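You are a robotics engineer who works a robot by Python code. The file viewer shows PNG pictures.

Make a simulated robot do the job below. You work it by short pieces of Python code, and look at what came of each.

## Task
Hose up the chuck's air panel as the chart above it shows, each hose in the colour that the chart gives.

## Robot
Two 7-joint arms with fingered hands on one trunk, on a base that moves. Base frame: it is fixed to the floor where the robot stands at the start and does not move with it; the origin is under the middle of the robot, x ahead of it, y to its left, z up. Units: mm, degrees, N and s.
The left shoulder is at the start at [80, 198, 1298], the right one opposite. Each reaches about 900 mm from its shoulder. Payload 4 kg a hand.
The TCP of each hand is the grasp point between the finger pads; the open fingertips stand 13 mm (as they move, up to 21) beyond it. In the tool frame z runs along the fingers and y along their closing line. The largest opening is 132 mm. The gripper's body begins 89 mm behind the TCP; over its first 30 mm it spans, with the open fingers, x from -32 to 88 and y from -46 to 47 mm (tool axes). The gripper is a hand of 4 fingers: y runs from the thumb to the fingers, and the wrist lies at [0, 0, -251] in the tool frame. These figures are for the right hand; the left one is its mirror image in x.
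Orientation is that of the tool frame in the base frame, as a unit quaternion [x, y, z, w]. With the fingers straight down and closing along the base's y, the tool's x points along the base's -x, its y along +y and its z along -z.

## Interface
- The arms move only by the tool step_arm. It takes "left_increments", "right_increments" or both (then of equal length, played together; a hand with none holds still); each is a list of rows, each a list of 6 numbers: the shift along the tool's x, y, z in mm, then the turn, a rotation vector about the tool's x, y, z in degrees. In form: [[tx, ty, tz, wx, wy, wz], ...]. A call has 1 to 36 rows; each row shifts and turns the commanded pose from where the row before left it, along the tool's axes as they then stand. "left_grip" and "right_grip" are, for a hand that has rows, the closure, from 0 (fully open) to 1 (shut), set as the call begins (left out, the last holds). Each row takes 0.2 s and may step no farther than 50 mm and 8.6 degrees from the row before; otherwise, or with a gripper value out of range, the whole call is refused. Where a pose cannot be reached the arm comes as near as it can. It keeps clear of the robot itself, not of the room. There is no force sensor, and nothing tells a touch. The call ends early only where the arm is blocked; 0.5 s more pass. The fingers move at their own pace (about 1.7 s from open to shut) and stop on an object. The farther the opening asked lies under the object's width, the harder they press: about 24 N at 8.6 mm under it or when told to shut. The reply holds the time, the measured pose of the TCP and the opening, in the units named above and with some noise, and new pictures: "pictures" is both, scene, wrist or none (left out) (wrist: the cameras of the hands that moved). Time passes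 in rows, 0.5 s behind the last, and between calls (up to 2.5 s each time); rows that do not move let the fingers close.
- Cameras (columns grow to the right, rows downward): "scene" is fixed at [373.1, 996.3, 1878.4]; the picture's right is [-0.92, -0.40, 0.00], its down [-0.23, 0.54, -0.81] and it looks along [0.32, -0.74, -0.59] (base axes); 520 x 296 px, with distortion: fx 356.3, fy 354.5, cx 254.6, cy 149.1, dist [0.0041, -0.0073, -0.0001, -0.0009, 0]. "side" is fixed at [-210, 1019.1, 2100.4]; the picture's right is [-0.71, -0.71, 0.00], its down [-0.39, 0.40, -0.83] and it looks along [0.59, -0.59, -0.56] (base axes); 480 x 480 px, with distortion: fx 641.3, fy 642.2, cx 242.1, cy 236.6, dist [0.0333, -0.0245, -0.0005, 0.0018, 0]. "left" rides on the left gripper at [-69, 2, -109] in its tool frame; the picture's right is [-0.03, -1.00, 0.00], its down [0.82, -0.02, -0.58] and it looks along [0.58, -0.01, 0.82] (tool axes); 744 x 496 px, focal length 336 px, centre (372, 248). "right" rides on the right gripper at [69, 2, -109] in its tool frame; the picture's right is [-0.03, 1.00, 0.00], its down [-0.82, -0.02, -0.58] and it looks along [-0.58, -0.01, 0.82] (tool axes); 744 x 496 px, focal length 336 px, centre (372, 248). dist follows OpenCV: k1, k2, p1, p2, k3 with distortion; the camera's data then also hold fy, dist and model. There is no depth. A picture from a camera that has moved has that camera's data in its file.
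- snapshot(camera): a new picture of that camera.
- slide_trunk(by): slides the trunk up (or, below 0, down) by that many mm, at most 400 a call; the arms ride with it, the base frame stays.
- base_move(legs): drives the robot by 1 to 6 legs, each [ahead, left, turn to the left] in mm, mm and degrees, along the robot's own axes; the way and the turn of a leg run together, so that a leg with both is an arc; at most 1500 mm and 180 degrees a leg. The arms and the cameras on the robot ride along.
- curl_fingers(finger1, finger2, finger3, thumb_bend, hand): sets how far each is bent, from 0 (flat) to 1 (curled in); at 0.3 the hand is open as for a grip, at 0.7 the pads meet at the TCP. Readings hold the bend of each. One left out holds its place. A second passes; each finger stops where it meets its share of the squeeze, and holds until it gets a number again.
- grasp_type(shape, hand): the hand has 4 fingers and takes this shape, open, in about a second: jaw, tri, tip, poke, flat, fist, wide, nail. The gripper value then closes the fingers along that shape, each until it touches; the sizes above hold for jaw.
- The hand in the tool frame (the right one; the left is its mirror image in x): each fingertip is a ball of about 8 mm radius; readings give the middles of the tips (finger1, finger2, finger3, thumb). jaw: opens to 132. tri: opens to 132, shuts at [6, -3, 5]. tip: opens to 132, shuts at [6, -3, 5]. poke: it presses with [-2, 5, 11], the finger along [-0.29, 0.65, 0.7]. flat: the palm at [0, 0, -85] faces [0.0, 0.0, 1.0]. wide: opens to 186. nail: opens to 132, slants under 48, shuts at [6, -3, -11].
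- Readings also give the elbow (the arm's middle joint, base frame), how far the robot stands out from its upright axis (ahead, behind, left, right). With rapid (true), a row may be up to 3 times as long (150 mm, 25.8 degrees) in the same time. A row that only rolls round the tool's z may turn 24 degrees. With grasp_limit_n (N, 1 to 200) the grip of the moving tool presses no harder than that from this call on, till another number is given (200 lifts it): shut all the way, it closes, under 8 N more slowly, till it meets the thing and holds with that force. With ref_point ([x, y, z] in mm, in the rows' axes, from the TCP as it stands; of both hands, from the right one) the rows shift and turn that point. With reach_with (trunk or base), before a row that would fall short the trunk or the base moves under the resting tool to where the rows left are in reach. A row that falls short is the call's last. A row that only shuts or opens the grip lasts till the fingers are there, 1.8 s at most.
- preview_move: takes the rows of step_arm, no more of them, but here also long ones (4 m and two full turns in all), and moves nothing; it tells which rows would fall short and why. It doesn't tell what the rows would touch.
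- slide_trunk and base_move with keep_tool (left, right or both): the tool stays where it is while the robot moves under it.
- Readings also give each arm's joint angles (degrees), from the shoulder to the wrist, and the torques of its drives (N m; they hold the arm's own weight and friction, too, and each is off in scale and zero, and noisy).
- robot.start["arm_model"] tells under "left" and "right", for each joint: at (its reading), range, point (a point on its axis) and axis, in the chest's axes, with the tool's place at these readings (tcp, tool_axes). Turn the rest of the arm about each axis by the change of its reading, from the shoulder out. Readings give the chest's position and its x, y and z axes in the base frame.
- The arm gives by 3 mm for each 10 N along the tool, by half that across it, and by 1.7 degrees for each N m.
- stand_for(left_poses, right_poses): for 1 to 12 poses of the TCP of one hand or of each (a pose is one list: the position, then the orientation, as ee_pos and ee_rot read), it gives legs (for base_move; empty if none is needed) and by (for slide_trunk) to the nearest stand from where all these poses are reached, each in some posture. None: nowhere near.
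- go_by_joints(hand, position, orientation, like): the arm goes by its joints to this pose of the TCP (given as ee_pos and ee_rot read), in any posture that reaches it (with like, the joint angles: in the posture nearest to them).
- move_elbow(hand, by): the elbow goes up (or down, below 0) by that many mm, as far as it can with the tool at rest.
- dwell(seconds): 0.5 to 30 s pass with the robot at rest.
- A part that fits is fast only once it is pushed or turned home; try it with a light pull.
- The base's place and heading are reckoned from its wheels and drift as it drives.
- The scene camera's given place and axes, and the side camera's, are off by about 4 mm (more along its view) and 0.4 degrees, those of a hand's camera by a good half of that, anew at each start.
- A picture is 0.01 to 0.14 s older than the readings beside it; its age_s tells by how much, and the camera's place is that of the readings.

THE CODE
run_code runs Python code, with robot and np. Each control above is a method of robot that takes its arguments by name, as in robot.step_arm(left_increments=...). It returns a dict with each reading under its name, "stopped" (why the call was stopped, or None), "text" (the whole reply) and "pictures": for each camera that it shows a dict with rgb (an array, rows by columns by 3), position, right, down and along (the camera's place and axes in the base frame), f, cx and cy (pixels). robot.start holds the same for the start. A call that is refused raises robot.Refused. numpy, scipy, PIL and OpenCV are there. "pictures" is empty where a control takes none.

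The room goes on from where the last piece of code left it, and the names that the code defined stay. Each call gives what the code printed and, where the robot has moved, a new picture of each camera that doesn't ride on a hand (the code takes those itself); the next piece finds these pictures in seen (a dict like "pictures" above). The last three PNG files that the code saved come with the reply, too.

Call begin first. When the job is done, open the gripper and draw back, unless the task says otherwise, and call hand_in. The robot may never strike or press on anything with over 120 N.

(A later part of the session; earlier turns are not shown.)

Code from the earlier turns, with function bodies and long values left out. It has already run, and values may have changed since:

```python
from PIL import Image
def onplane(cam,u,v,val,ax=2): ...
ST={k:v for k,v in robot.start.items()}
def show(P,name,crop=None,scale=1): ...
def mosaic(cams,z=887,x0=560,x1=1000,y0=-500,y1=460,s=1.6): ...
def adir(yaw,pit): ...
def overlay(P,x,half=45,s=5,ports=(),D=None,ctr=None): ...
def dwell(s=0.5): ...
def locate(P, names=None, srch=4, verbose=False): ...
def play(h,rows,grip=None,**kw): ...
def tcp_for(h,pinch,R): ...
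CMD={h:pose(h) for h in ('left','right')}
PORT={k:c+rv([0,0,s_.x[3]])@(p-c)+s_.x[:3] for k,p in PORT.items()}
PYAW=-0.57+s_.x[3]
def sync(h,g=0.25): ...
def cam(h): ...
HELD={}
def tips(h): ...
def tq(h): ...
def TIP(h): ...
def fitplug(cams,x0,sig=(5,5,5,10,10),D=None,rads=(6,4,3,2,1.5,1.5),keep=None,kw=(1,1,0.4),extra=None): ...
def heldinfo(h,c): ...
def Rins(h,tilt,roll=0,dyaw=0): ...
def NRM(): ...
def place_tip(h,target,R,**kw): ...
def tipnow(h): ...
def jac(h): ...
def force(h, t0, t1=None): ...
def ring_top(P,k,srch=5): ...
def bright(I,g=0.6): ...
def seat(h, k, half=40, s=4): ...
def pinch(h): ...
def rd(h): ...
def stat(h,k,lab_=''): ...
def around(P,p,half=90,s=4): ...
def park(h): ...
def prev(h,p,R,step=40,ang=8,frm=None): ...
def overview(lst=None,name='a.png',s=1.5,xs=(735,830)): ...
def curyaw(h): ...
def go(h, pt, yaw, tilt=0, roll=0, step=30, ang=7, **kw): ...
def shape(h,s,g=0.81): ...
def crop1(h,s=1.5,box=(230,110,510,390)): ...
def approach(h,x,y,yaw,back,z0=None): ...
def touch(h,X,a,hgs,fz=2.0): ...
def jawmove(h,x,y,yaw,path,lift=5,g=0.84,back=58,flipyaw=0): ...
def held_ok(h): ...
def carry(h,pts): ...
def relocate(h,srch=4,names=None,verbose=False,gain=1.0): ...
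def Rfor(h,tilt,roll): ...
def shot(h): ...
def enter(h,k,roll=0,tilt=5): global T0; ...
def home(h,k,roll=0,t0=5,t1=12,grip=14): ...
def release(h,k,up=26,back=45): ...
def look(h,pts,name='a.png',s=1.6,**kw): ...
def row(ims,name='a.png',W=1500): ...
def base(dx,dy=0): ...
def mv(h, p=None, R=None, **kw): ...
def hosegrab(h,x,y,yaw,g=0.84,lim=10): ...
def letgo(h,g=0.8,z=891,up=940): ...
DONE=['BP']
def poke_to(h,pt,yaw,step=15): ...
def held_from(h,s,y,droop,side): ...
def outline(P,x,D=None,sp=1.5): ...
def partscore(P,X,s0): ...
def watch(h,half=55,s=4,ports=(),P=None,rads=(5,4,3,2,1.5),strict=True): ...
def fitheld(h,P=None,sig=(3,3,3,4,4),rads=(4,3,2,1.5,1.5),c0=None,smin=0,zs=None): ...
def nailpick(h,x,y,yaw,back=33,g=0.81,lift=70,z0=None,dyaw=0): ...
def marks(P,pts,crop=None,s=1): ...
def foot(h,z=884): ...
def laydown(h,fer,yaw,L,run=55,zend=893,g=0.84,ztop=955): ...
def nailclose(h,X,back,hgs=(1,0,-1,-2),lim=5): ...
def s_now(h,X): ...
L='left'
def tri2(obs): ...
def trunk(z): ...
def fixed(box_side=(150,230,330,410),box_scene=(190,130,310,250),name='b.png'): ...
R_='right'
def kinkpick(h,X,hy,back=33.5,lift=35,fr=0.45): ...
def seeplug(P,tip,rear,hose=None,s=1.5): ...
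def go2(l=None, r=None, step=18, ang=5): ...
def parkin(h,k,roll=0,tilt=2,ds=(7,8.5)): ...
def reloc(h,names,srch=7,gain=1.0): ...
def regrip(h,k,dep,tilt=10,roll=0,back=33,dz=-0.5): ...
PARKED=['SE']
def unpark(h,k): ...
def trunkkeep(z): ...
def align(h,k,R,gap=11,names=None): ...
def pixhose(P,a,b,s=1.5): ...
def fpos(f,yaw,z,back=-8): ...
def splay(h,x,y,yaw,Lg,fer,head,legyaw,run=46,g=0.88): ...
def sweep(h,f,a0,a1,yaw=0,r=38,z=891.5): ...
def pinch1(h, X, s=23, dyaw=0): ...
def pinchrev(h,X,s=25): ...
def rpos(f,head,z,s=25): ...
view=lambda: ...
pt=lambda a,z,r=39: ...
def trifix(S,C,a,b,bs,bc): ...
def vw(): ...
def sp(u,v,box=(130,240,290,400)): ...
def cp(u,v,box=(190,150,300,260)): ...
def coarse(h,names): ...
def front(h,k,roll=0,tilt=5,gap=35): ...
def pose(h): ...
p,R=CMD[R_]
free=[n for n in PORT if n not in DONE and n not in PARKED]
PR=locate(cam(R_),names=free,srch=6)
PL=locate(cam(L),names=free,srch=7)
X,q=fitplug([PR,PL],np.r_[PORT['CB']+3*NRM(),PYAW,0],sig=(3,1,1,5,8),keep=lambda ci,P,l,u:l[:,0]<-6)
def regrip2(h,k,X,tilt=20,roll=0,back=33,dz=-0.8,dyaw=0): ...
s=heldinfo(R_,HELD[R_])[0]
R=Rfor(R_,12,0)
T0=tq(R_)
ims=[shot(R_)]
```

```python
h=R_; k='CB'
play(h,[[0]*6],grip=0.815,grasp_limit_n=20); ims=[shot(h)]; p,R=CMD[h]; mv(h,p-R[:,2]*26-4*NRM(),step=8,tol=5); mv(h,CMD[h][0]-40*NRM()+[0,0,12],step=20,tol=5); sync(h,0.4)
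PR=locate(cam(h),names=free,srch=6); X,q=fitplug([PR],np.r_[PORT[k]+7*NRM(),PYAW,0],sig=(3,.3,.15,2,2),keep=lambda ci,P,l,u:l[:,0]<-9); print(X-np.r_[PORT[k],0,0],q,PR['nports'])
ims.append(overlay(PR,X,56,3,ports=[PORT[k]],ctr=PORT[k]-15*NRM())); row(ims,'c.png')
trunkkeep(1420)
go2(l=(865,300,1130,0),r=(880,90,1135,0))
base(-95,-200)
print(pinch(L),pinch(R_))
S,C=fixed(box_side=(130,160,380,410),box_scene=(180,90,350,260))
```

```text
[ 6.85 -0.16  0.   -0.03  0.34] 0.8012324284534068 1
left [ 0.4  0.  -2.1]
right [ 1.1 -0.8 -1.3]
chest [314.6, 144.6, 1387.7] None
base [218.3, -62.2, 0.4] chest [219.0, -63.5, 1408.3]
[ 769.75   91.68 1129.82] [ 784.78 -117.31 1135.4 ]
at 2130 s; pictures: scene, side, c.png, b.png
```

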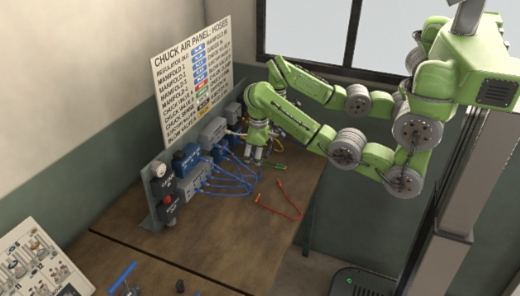

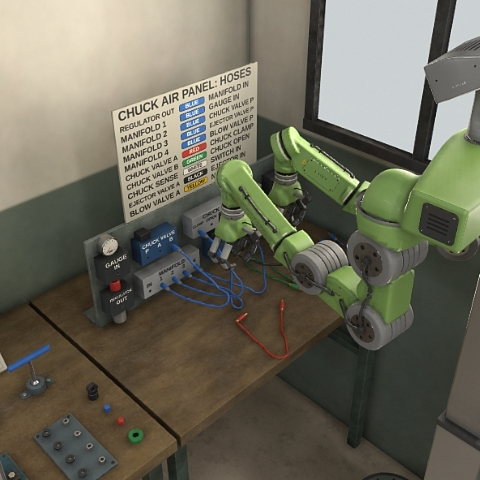

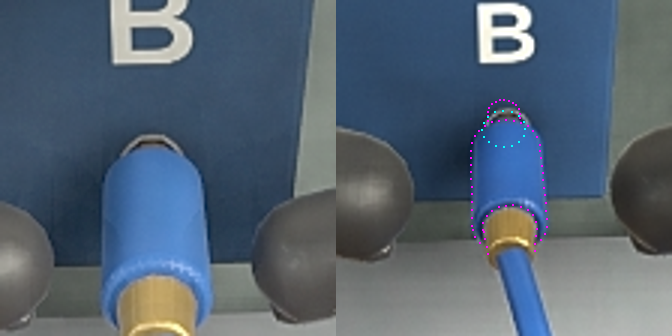

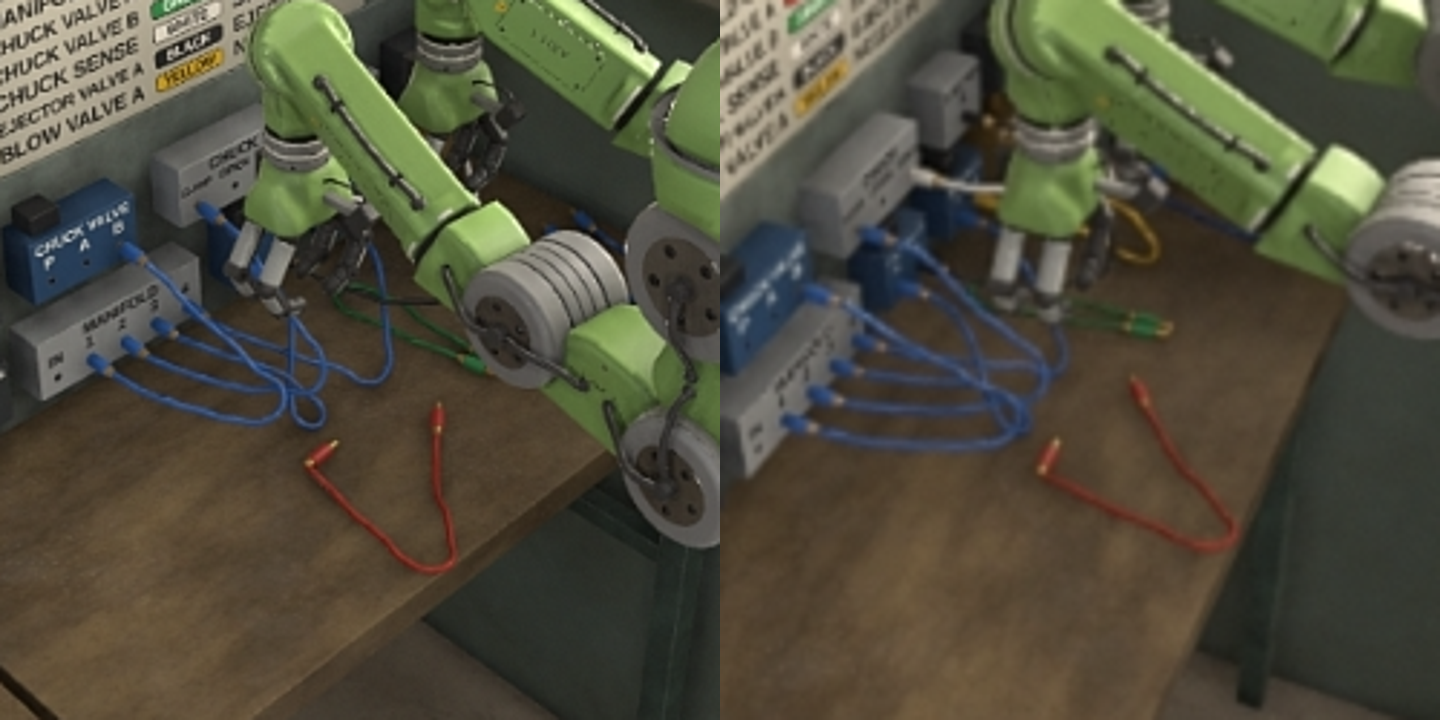

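```python
print({k:v for k,v in ST.items() if 'elbow' in k or 'out' in k})
base(-10,45)
go(R_,[740,-200,1120],0); go(R_,[725,-320,1080],0); print({k:v for k,v in ST.items() if 'elbow' in k or 'out' in k})
go(R_,[710,-345,1010],0); print({k:v for k,v in ST.items() if 'elbow' in k or 'out' in k})
P=cam(R_); show(P,'c.png',scale=1.5); mosaic([P],s=2.2,x0=580,x1=940,y0=-500,y1=-150).save('a.png')
```

```text
{'left_elbow': [461.9, 121.5, 1274.7], 'right_elbow': [493.5, -198.1, 1261.0], 'stands out': [610.0, 275.0, 275.0, 285.0], 'left hand out of reach, approached as far as the arm can': "row 2 (row 2: the arm would meet the robot's body; short by 20.0 mm and 0.0 degrees)", "left joints allow a turn about the tool's z of": [200.0, -150.0], "right joints allow a turn about the tool's z of": [130.0, -220.0], 'right hand out of reach, approached as far as the arm can': 'row 1'}
base [206.7, -19.0, 0.3] chest [207.9, -13.5, 1408.3]
{'left_elbow': [452.1, 167.2, 1272.8], 'right_elbow': [420.6, -248.5, 1223.7], 'stands out': [596.0, 275.0, 275.0, 371.0], 'left hand out of reach, approached as far as the arm can': "row 2 (row 2: the arm would meet the robot's body; short by 20.0 mm and 0.0 degrees)", "left joints allow a turn about the tool's z of": [200.0, -150.0], "right joints allow a turn about the tool's z of": [170.0, -190.0], 'right hand out of reach, approached as far as the arm can': 'row 1'}
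{'left_elbow': [449.2, 164.6, 1270.2], 'right_elbow': [401.8, -252.9, 1182.4], 'stands out': [596.0, 275.0, 275.0, 394.0], 'left hand out of reach, approached as far as the arm can': "row 2 (row 2: the arm would meet the robot's body; short by 20.0 mm and 0.0 degrees)", "left joints allow a turn about the tool's z of": [200.0, -150.0], "right joints allow a turn about the tool's z of": [170.0, -200.0], 'right hand out of reach, approached as far as the arm can': 'row 1'}
at 2137 s; pictures: scene, side, c.png, a.png
```

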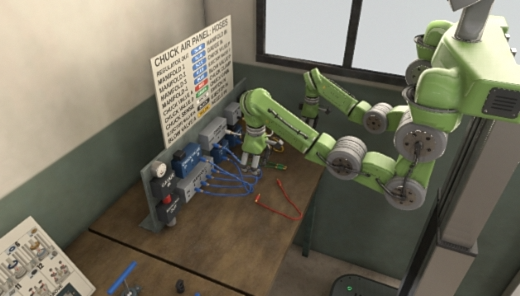

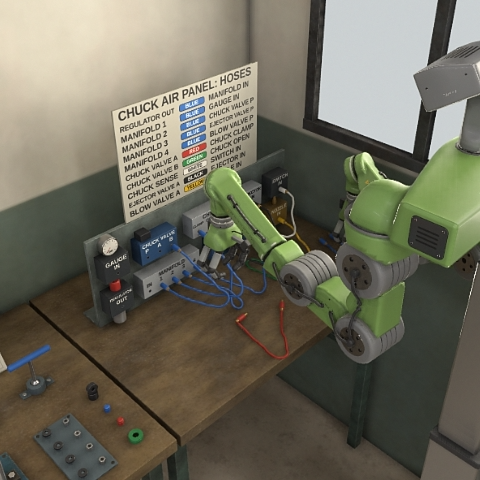

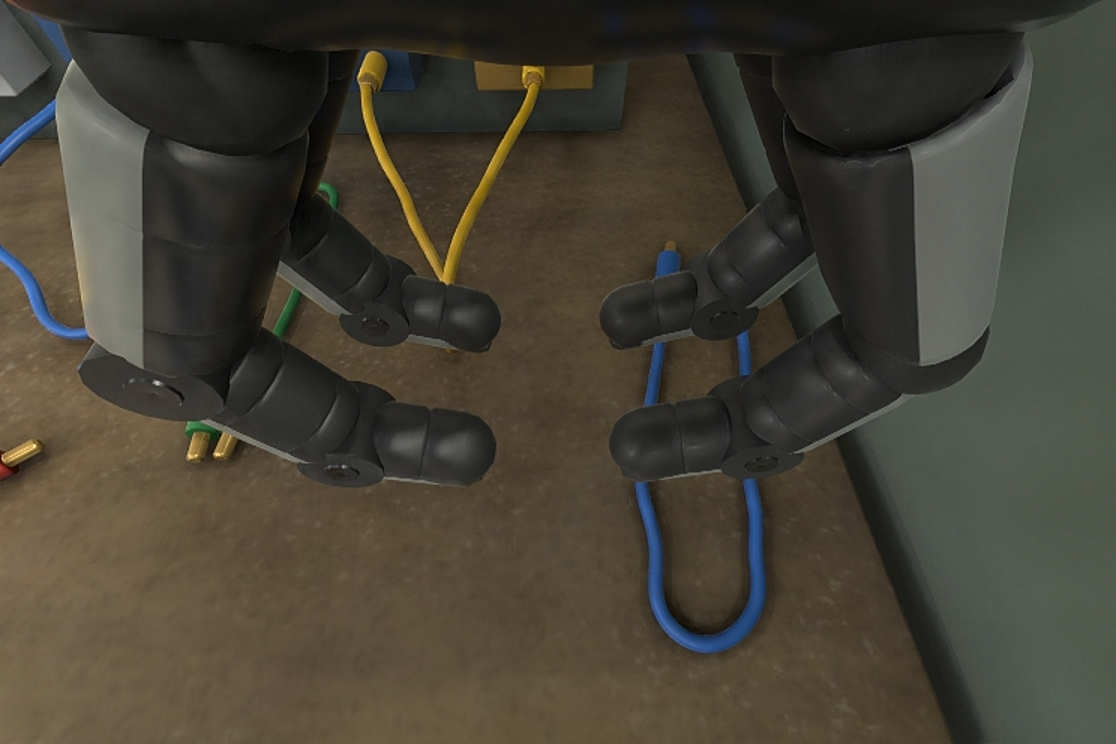

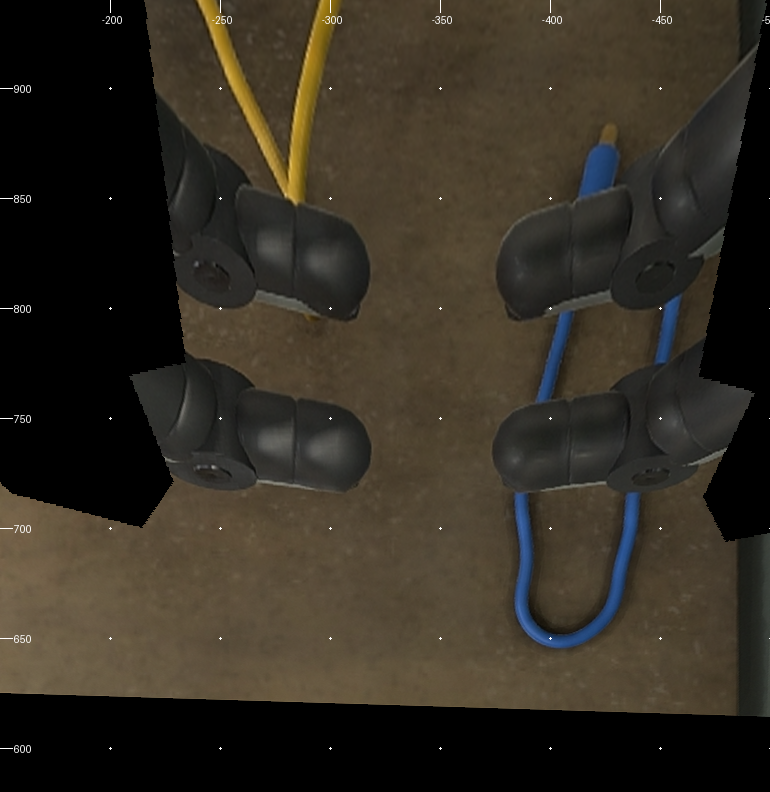

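```python
go(R_,[730,-330,990],-5); shape(R_,'jaw',0.84)
ims=hosegrab(R_,745,-393,-9); print(tips(R_)[:,1], ST['stands out'])
go(R_,[735,-380,960],-5,step=12); ims.append(crop1(R_,0.9,(150,60,600,450)))
go(R_,[720,-360,1030],0,step=12); ims.append(crop1(R_,0.9,(150,60,600,450)))
row(ims,'c.png'); S,C=fixed(box_side=(250,180,410,340),box_scene=(260,90,360,190))
```

```text
down at 1.0 Fz -3.8
[ 7.8  4.9 -7.4 -5.4] [595.0, 275.0, 275.0, 424.0]
at 2153 s; pictures: scene, side, c.png, b.png
```

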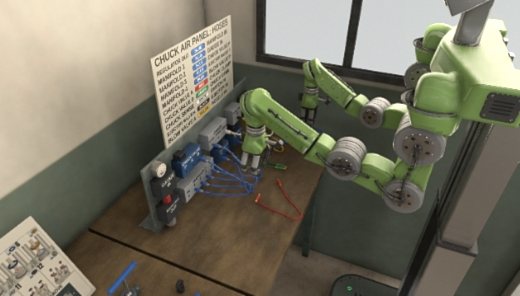

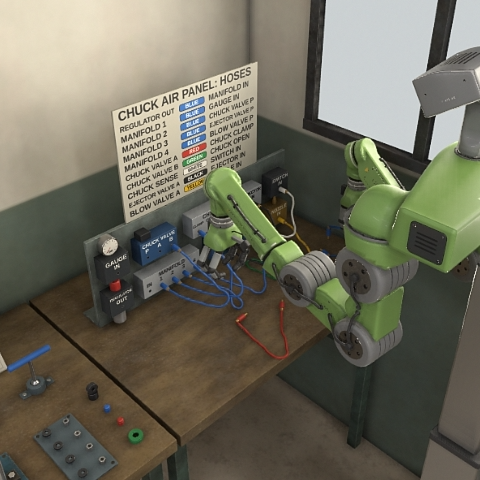

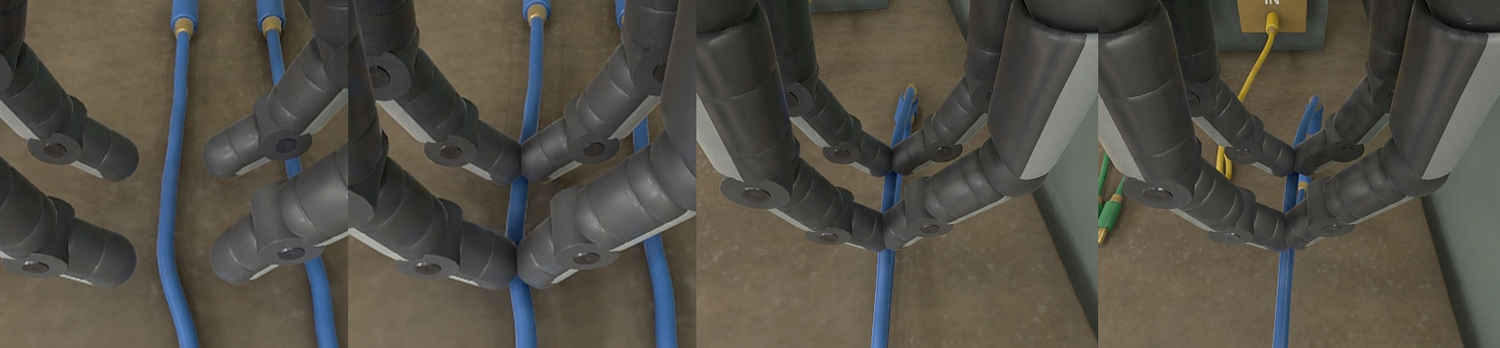

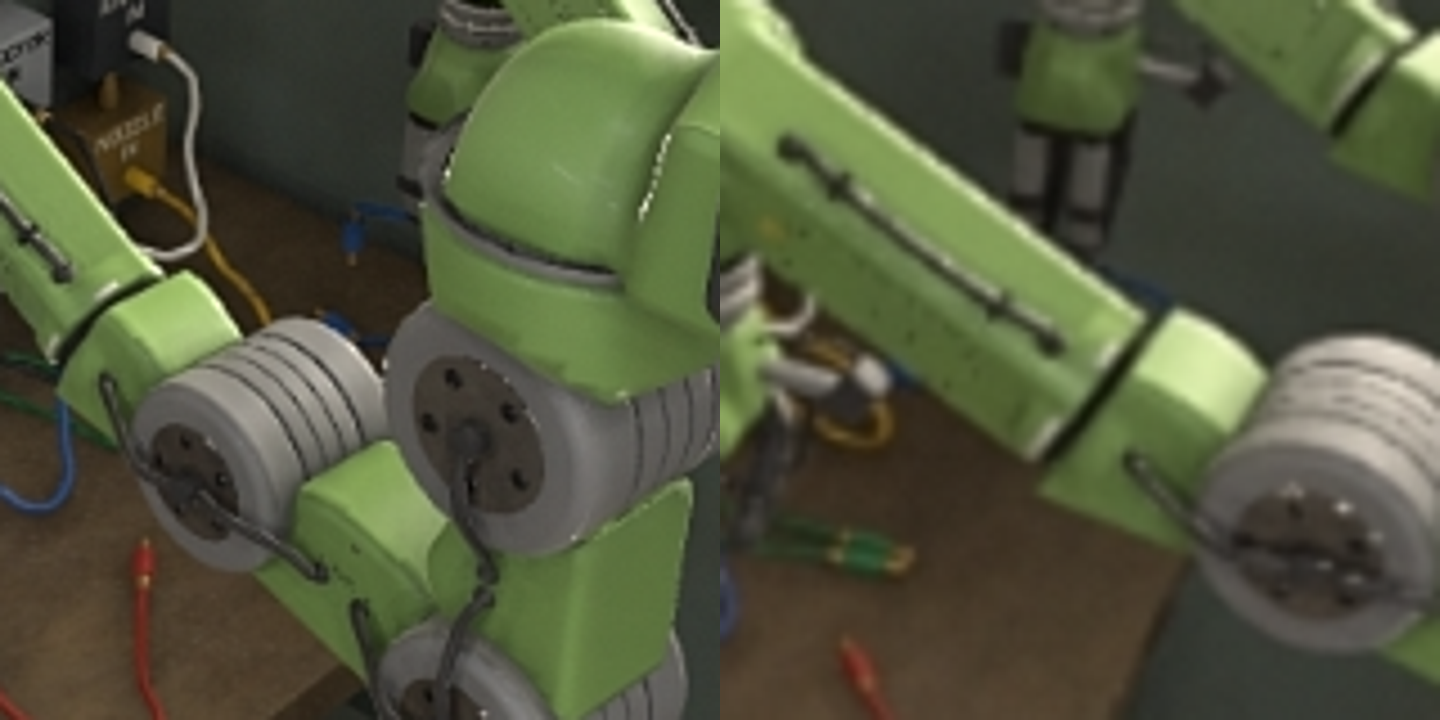

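```python
base(-45,0)
go2(l=(730,300,1150,0),r=(675,-350,1100,0),step=15)
go(R_,[680,-330,1160],15,step=12)
P=cam(R_); show(P,'c.png'); S,C=fixed(box_side=(250,160,430,340),box_scene=(260,80,380,200)); print(tips(R_)[:,1],ST['chest position'])
```

```text
base [163.5, -20.9, 0.5] chest [160.6, -19.2, 1398.4]
Traceback (most recent call last):
  File "code259", line 4, in <module>
    go(R_,[680,-330,1160],15,step=12)
    ~~^^^^^^^^^^^^^^^^^^^^^^^^^^^^^^^
  File "code59", line 11, in go
    mv(h,tcp_for(h,c0+(pt-c0)*f,R),R,step=step,ang=ang,**kw)
    ~~^^^^^^^^^^^^^^^^^^^^^^^^^^^^^^^^^^^^^^^^^^^^^^^^^^^^^^
  File "code72", line 16, in mv
    return mv_old(h,p,R,**kw)
  File "code58", line 7, in mv
    if 'fall short' in r_['text']: raise RuntimeError('preview: '+r_['text'].split('\n')[0]+' | to '+str(p))
                                   ^^^^^^^^^^^^^^^^^^^^^^^^^^^^^^^^^^^^^^^^^^^^^^^^^^^^^^^^^^^^^^^^^^^^^^^^^
RuntimeError: preview: right hand would fall short: row 2, 3, 4, 5, 6 (row 2: joint 3, 6 at its end (1 is at the shoulder); short by 5.0 mm and 1.0 degrees; no clear posture reaches the last pose from here; it does with the base 0.0 mm ahead and 100.0 to the left; it does with the tool turned by [4.0, -14.0, 0.0] degrees about the base axes; with reach_with the robot looks for a place from which the rows are in reach) | to [ 662.61 -334.66 1165.  ]
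at 2160 s; pictures: scene, side
```

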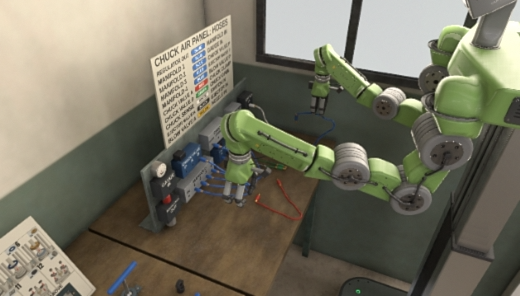

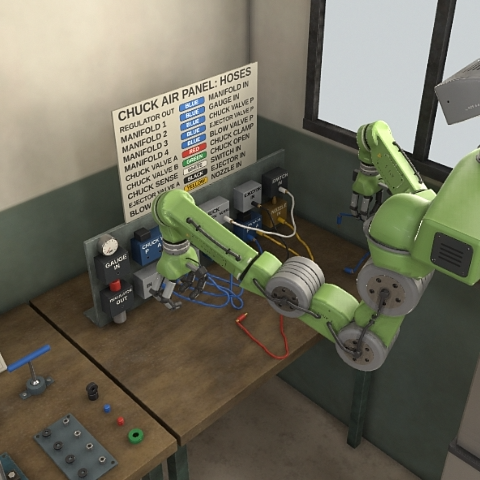

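```python
go(R_,[680,-320,1150],10,14,step=12)
go(R_,[680,-250,1165],10,14,step=12)
P=cam(R_); show(P,'c.png'); S,C=fixed(box_side=(250,160,430,340),box_scene=(260,80,380,200)); print(tips(R_)[:,1],ST['chest position'])
```

```text
Traceback (most recent call last):
  File "code260", line 3, in <module>
    go(R_,[680,-250,1165],10,14,step=12)
    ~~^^^^^^^^^^^^^^^^^^^^^^^^^^^^^^^^^^
  File "code59", line 11, in go
    mv(h,tcp_for(h,c0+(pt-c0)*f,R),R,step=step,ang=ang,**kw)
    ~~^^^^^^^^^^^^^^^^^^^^^^^^^^^^^^^^^^^^^^^^^^^^^^^^^^^^^^
  File "code72", line 15, in mv
    if out and d<372 and d<np.linalg.norm(w0-sh): raise RuntimeError('too near the trunk: wrist %.0f from shoulder'%d)
                                                  ^^^^^^^^^^^^^^^^^^^^^^^^^^^^^^^^^^^^^^^^^^^^^^^^^^^^^^^^^^^^^^^^^^^^
RuntimeError: too near the trunk: wrist 359 from shoulder
at 2164 s; pictures: scene, side
```

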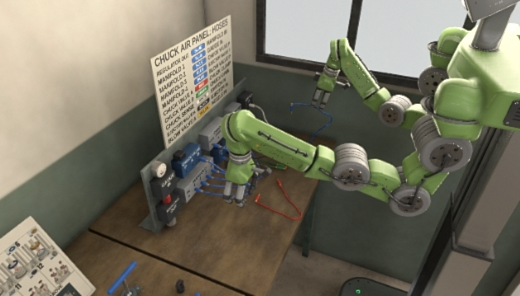

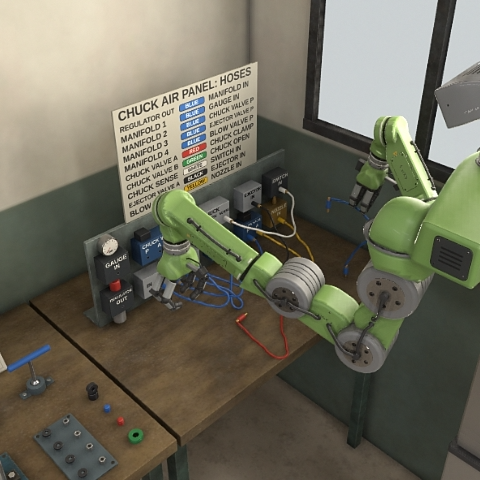

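```python
P=cam(R_); show(P,'c.png'); bs=(290,170,410,290); bc=(275,85,355,165); S,C=fixed(box_side=bs,box_scene=bc); print(tips(R_)[:,1],ST['chest position'],pinch(R_))
```

```text
[ 5.3  4.9 -7.4 -0.8] [166.3, -18.6, 1392.1] [ 680.17 -320.27 1150.16]
at 2167 s; pictures: c.png, b.png
```

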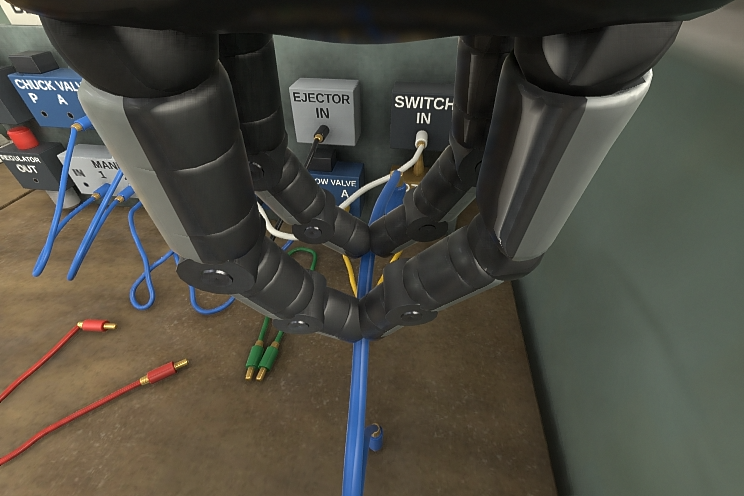

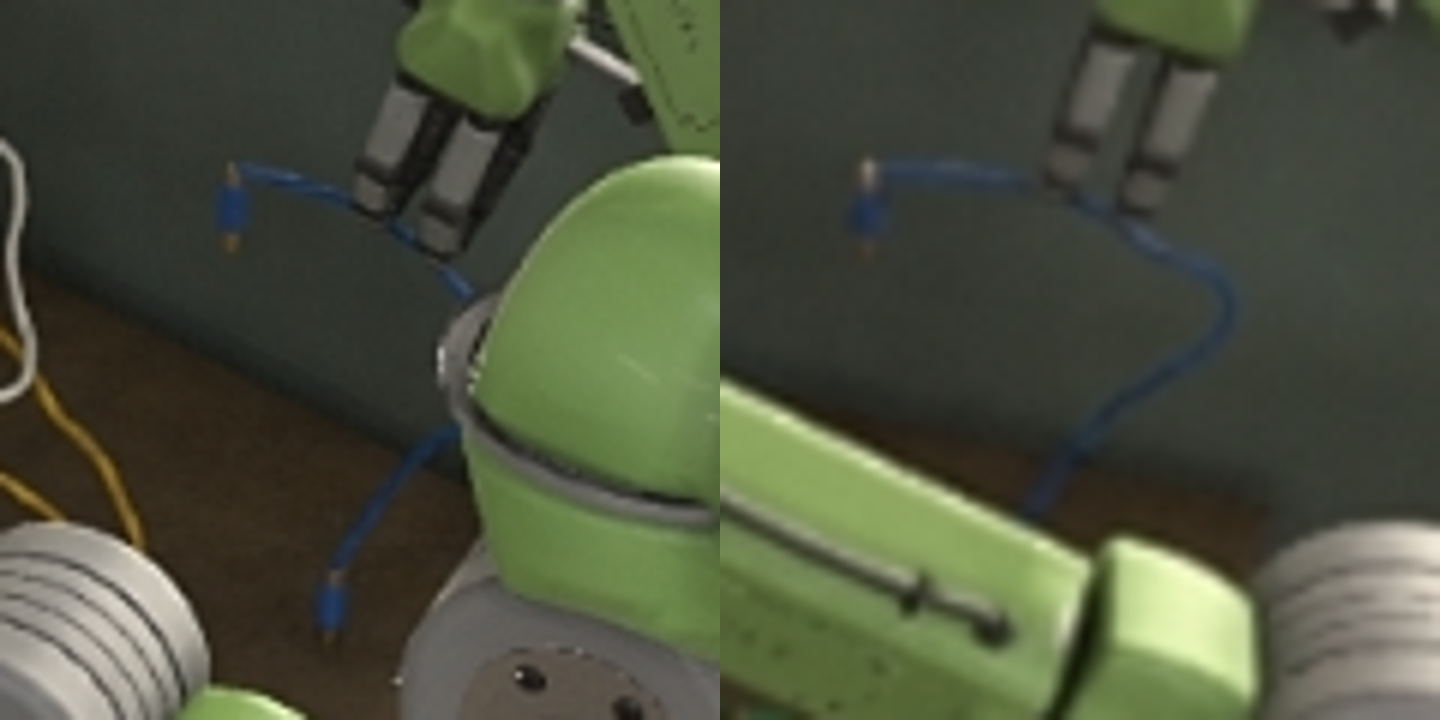

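```python
t2=tri2([sp(330,640,bs),(P,376,447)]); t1=tri2([sp(232,250,bs),cp(868,258,bc)]); print(t1,t2)
if t2[2]<915: trunk(ST['chest position'][2]+min(30,918-t2[2]))
print(pinch(R_),pinch(L))
go(L,[730,250,1180],0,0,0) 
```

```text
[ 774.38 -339.64 1074.63] [ 684.47 -326.22  887.36]
chest [166.1, -18.8, 1417.9]
[ 681.08 -321.   1178.34] [ 733.86  298.96 1177.38]
at 2171 s; pictures: scene, side
```

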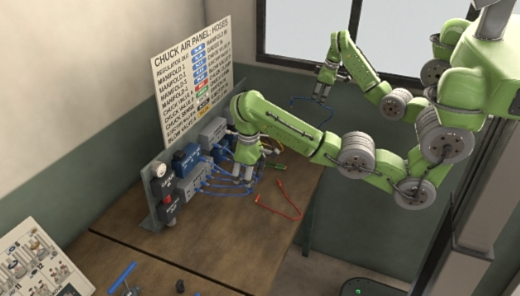

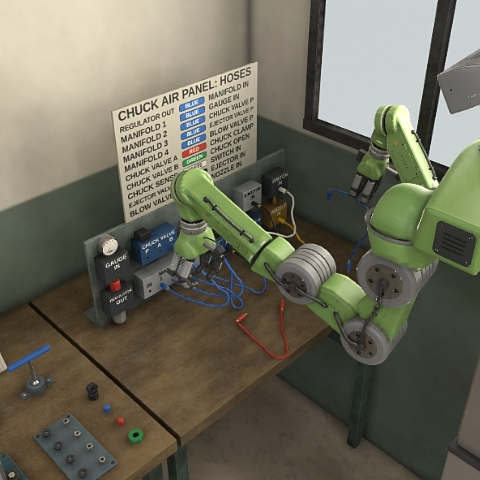

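```python
base(0,300); print(pinch(R_),pinch(L),tips(R_)[:,1])
go(R_,[700,130,1175],5,10,step=12)
P=cam(R_); show(P,'c.png'); S,C=fixed(box_side=(130,200,330,400),box_scene=(190,120,330,260))
```

```text
base [158.8, 283.5, 0.1] chest [164.2, 279.8, 1417.3]
[ 677.05  -21.17 1178.35] [ 727.01  549.3  1180.25] [ 5.3  4.9 -7.4 -0.8]
at 2180 s; pictures: scene, side, c.png, b.png
```

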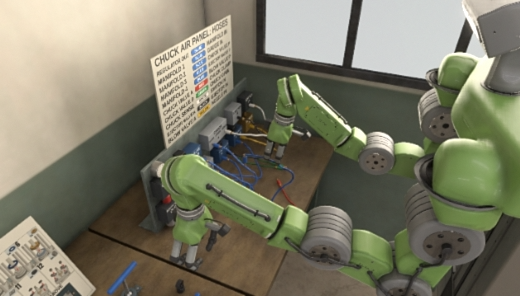

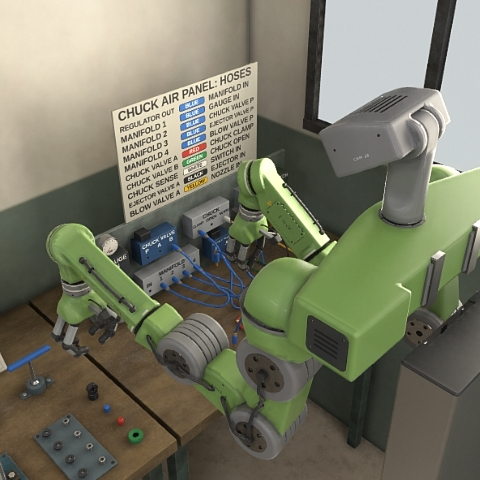

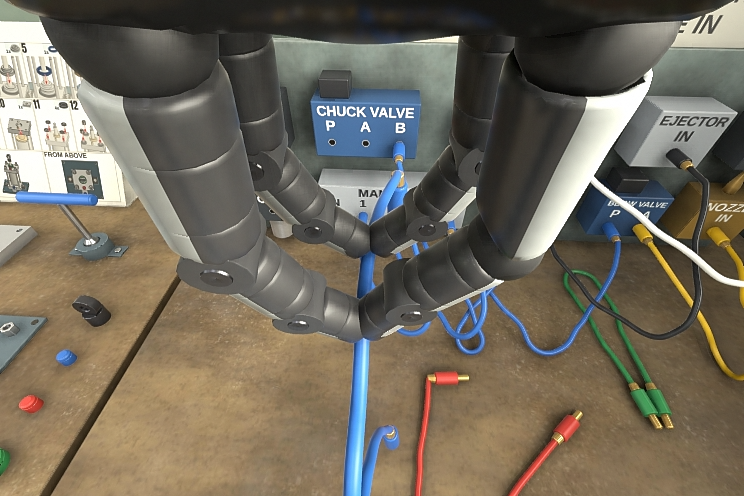

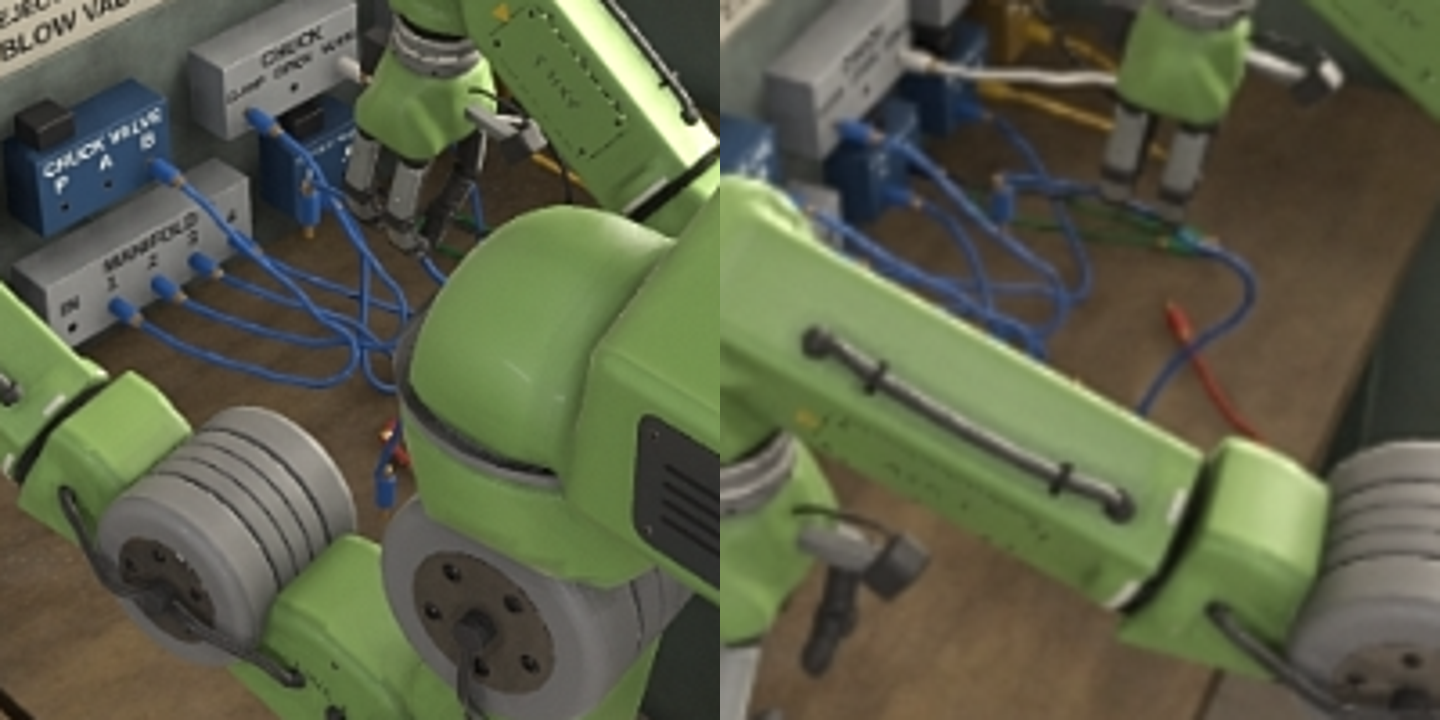

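```python
base(55,0)
go(R_,[800,230,1170],10,5,step=15); go(R_,[845,268,1160],10,0,step=12); dwell(1.0)
P=cam(R_); bs=(100,240,280,420); bc=(170,150,300,280); S,C=fixed(box_side=bs,box_scene=bc); show(P,'c.png'); print(pinch(L))
```

```text
base [211.9, 287.0, 0.3] chest [224.5, 284.6, 1417.7]
right at [ 776.3  227.7 1173.5] err [-5.61  0.89  0.09] [-0.29 -0.32 -0.13] w 0.0 q [-17.  10.  81.  30. 113. 155.  31.]
[ 788.28  550.76 1178.74]
at 2190 s; pictures: scene, side, b.png, c.png
```

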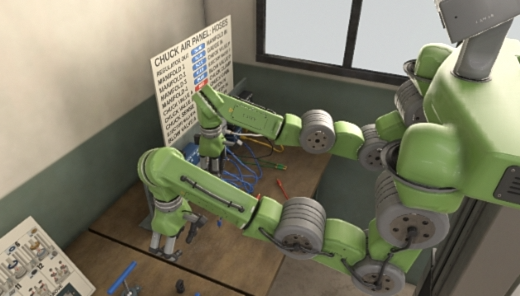

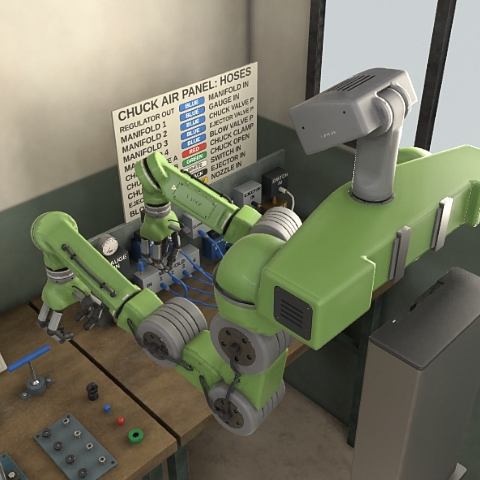

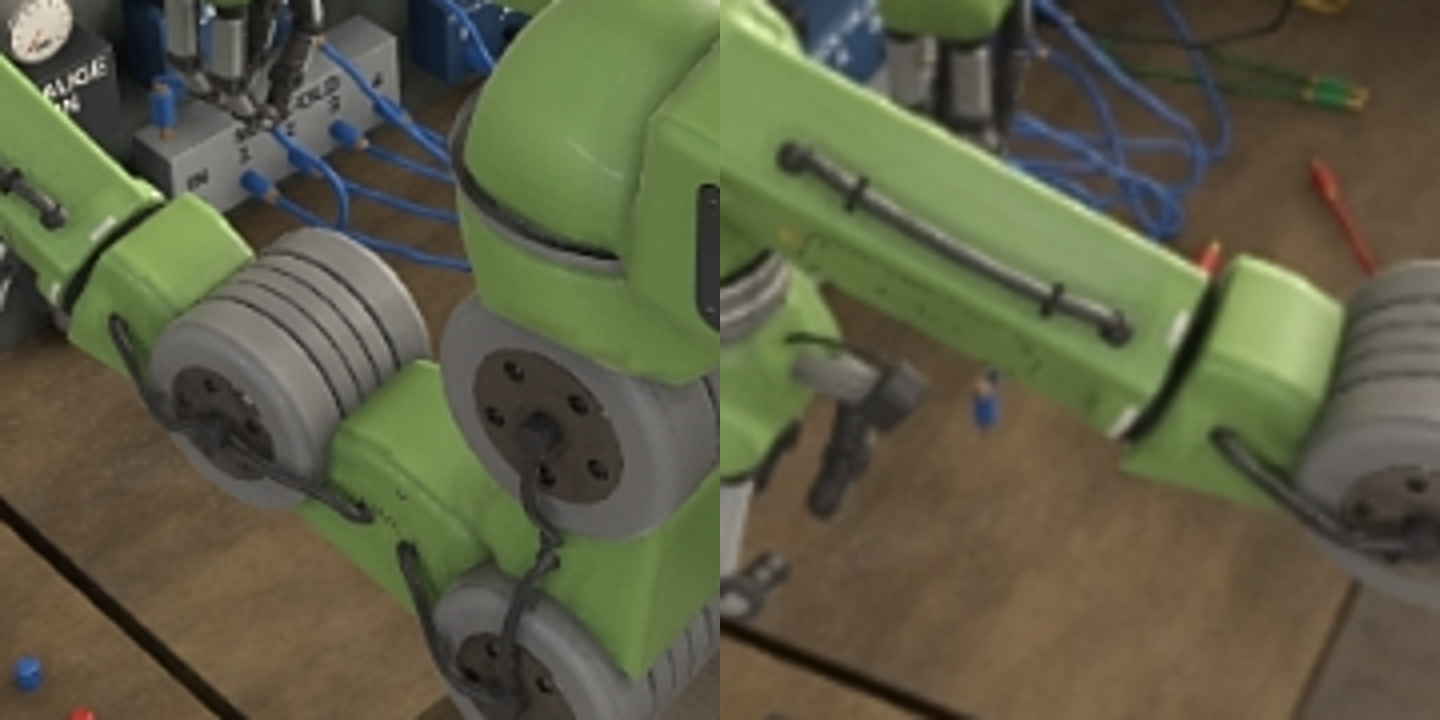

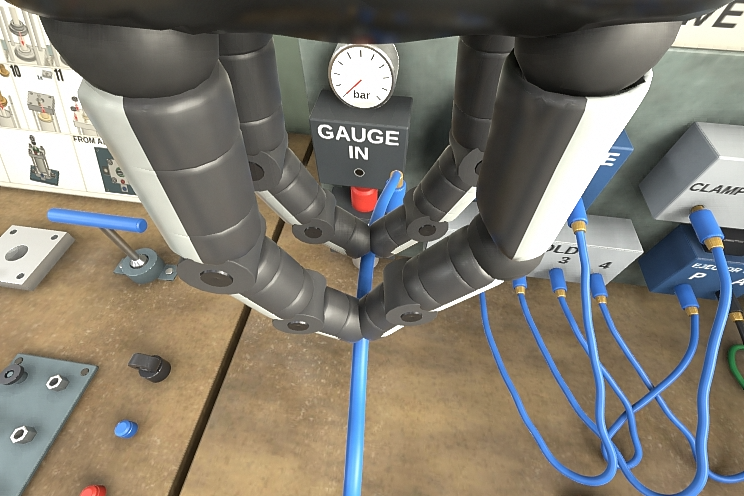

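```python
print(onplane(*cp(985,432,bc),895),tri2([sp(165,140,bs),(P,392,205)]))
ims=[]
def sc(box=(185,190,265,270),n=370):
    C=robot.snapshot(camera='scene')['pictures']['scene']; return Image.fromarray(C['rgb']).crop(box).resize((n,n),Image.BICUBIC)
for w in ([845,268,1140],[822,290,1115],[795,315,1080],[770,335,1030]):
    go(R_,w,10,0,step=8); ims.append(sc())
row(ims,'c.png'); P=cam(R_); show(P,'a.png')
```

```text
[842.28 249.72 895.  ] [ 922.54  261.53 1087.19]
right at [ 801.8  289.1 1121.4] err [-2.47  2.23  1.4 ] [ 0.03 -0.34 -0.13] w 0.0 q [-22.  26.  58.  27. 124. 143.  46.]
at 2201 s; pictures: scene, side, c.png, a.png
```

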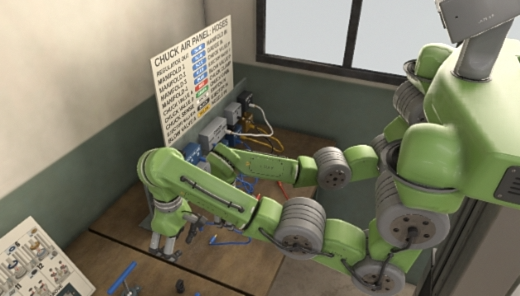

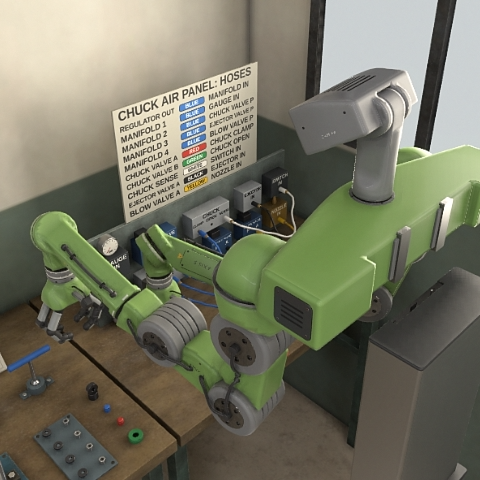

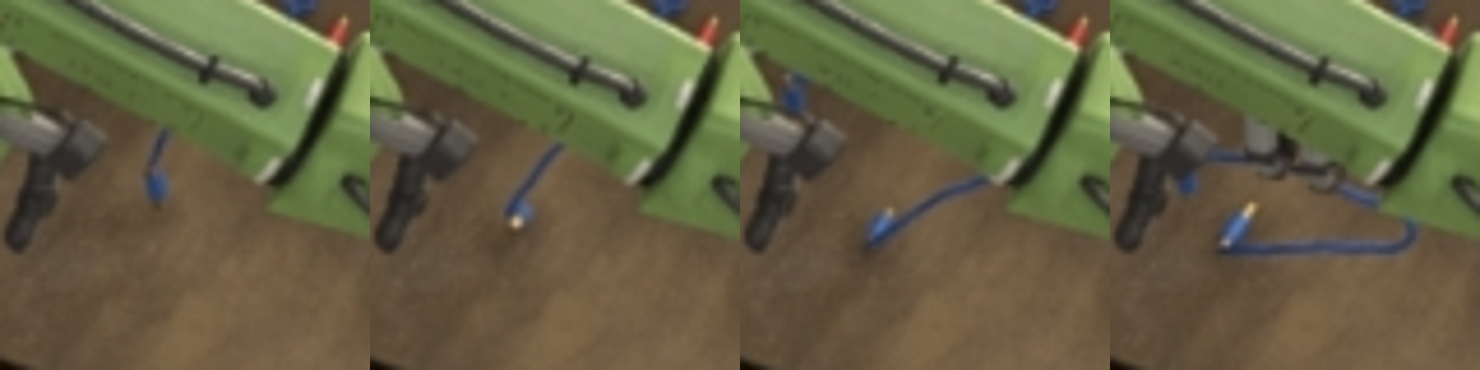

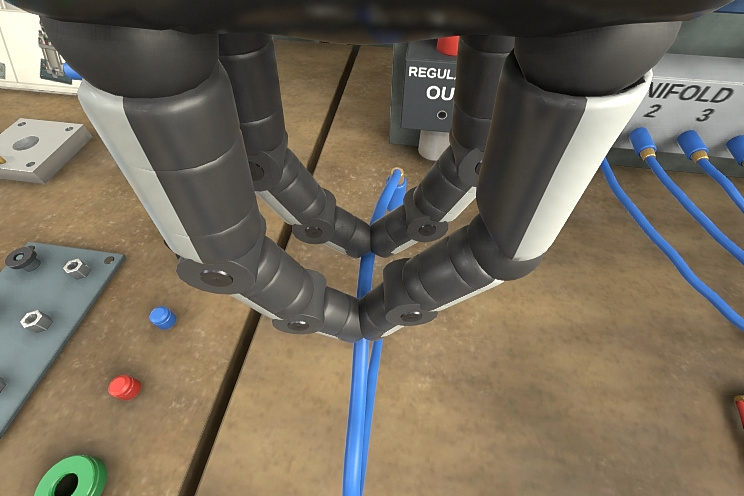

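```python
ims=[]
go(R_,[765,388,975],12,step=8)
for w in ([765,388,953],[753,374,941],[743,359,921],[736,351,902],[736,351,890]):
    go(R_,w,12,step=6); ims.append(crop1(R_,0.75,(200,60,600,450)))
row(ims,'c.png'); show(cam(R_),'a.png')
```

```text
right at [719.1 348.2 899.3] err [0.71 0.94 4.3 ] [0.   0.   0.05] w 0.0 q [-32.  16.  31.  46. 143. 114.  73.]
at 2213 s; pictures: scene, side, c.png, a.png
```

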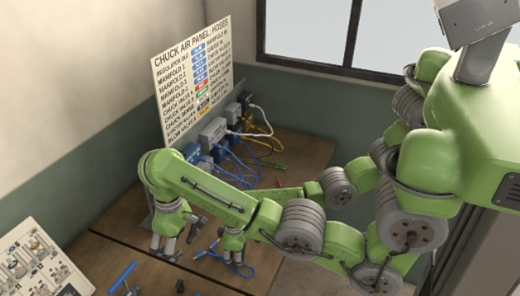

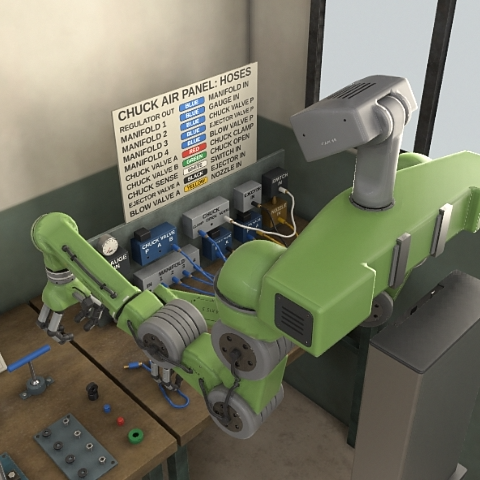

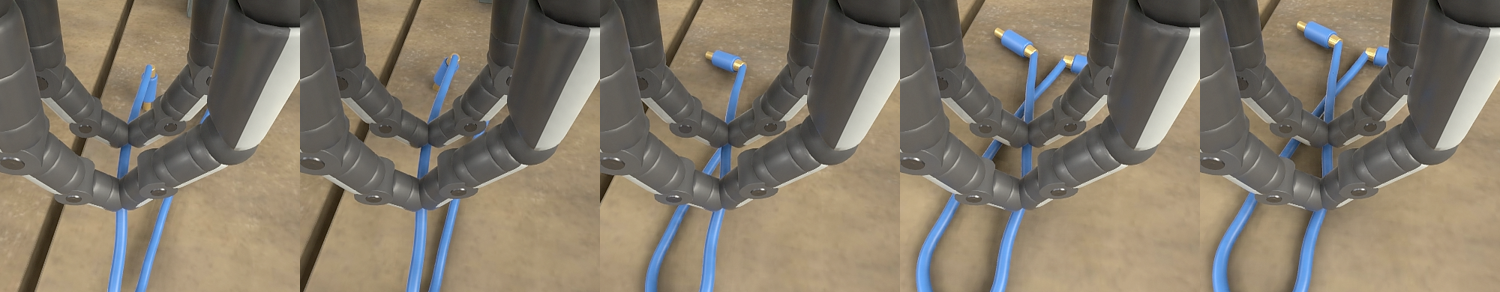

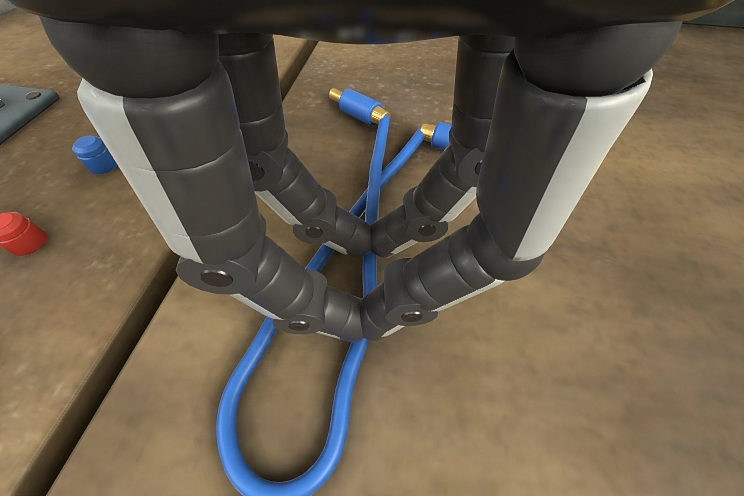

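```python
ims=[]
for w in ([740,355,925,12,0,-10],[745,365,940,12,0,-30],[742,368,925,8,0,-32],[738,365,906,5,0,-22]):
    go(R_,w[:3],*w[3:],step=8,ang=5); ims.append(crop1(R_,0.75,(130,60,600,495)))
row(ims,'c.png'); show(cam(R_),'a.png')
```

```text
at 2222 s; pictures: scene, side, c.png, a.png
```

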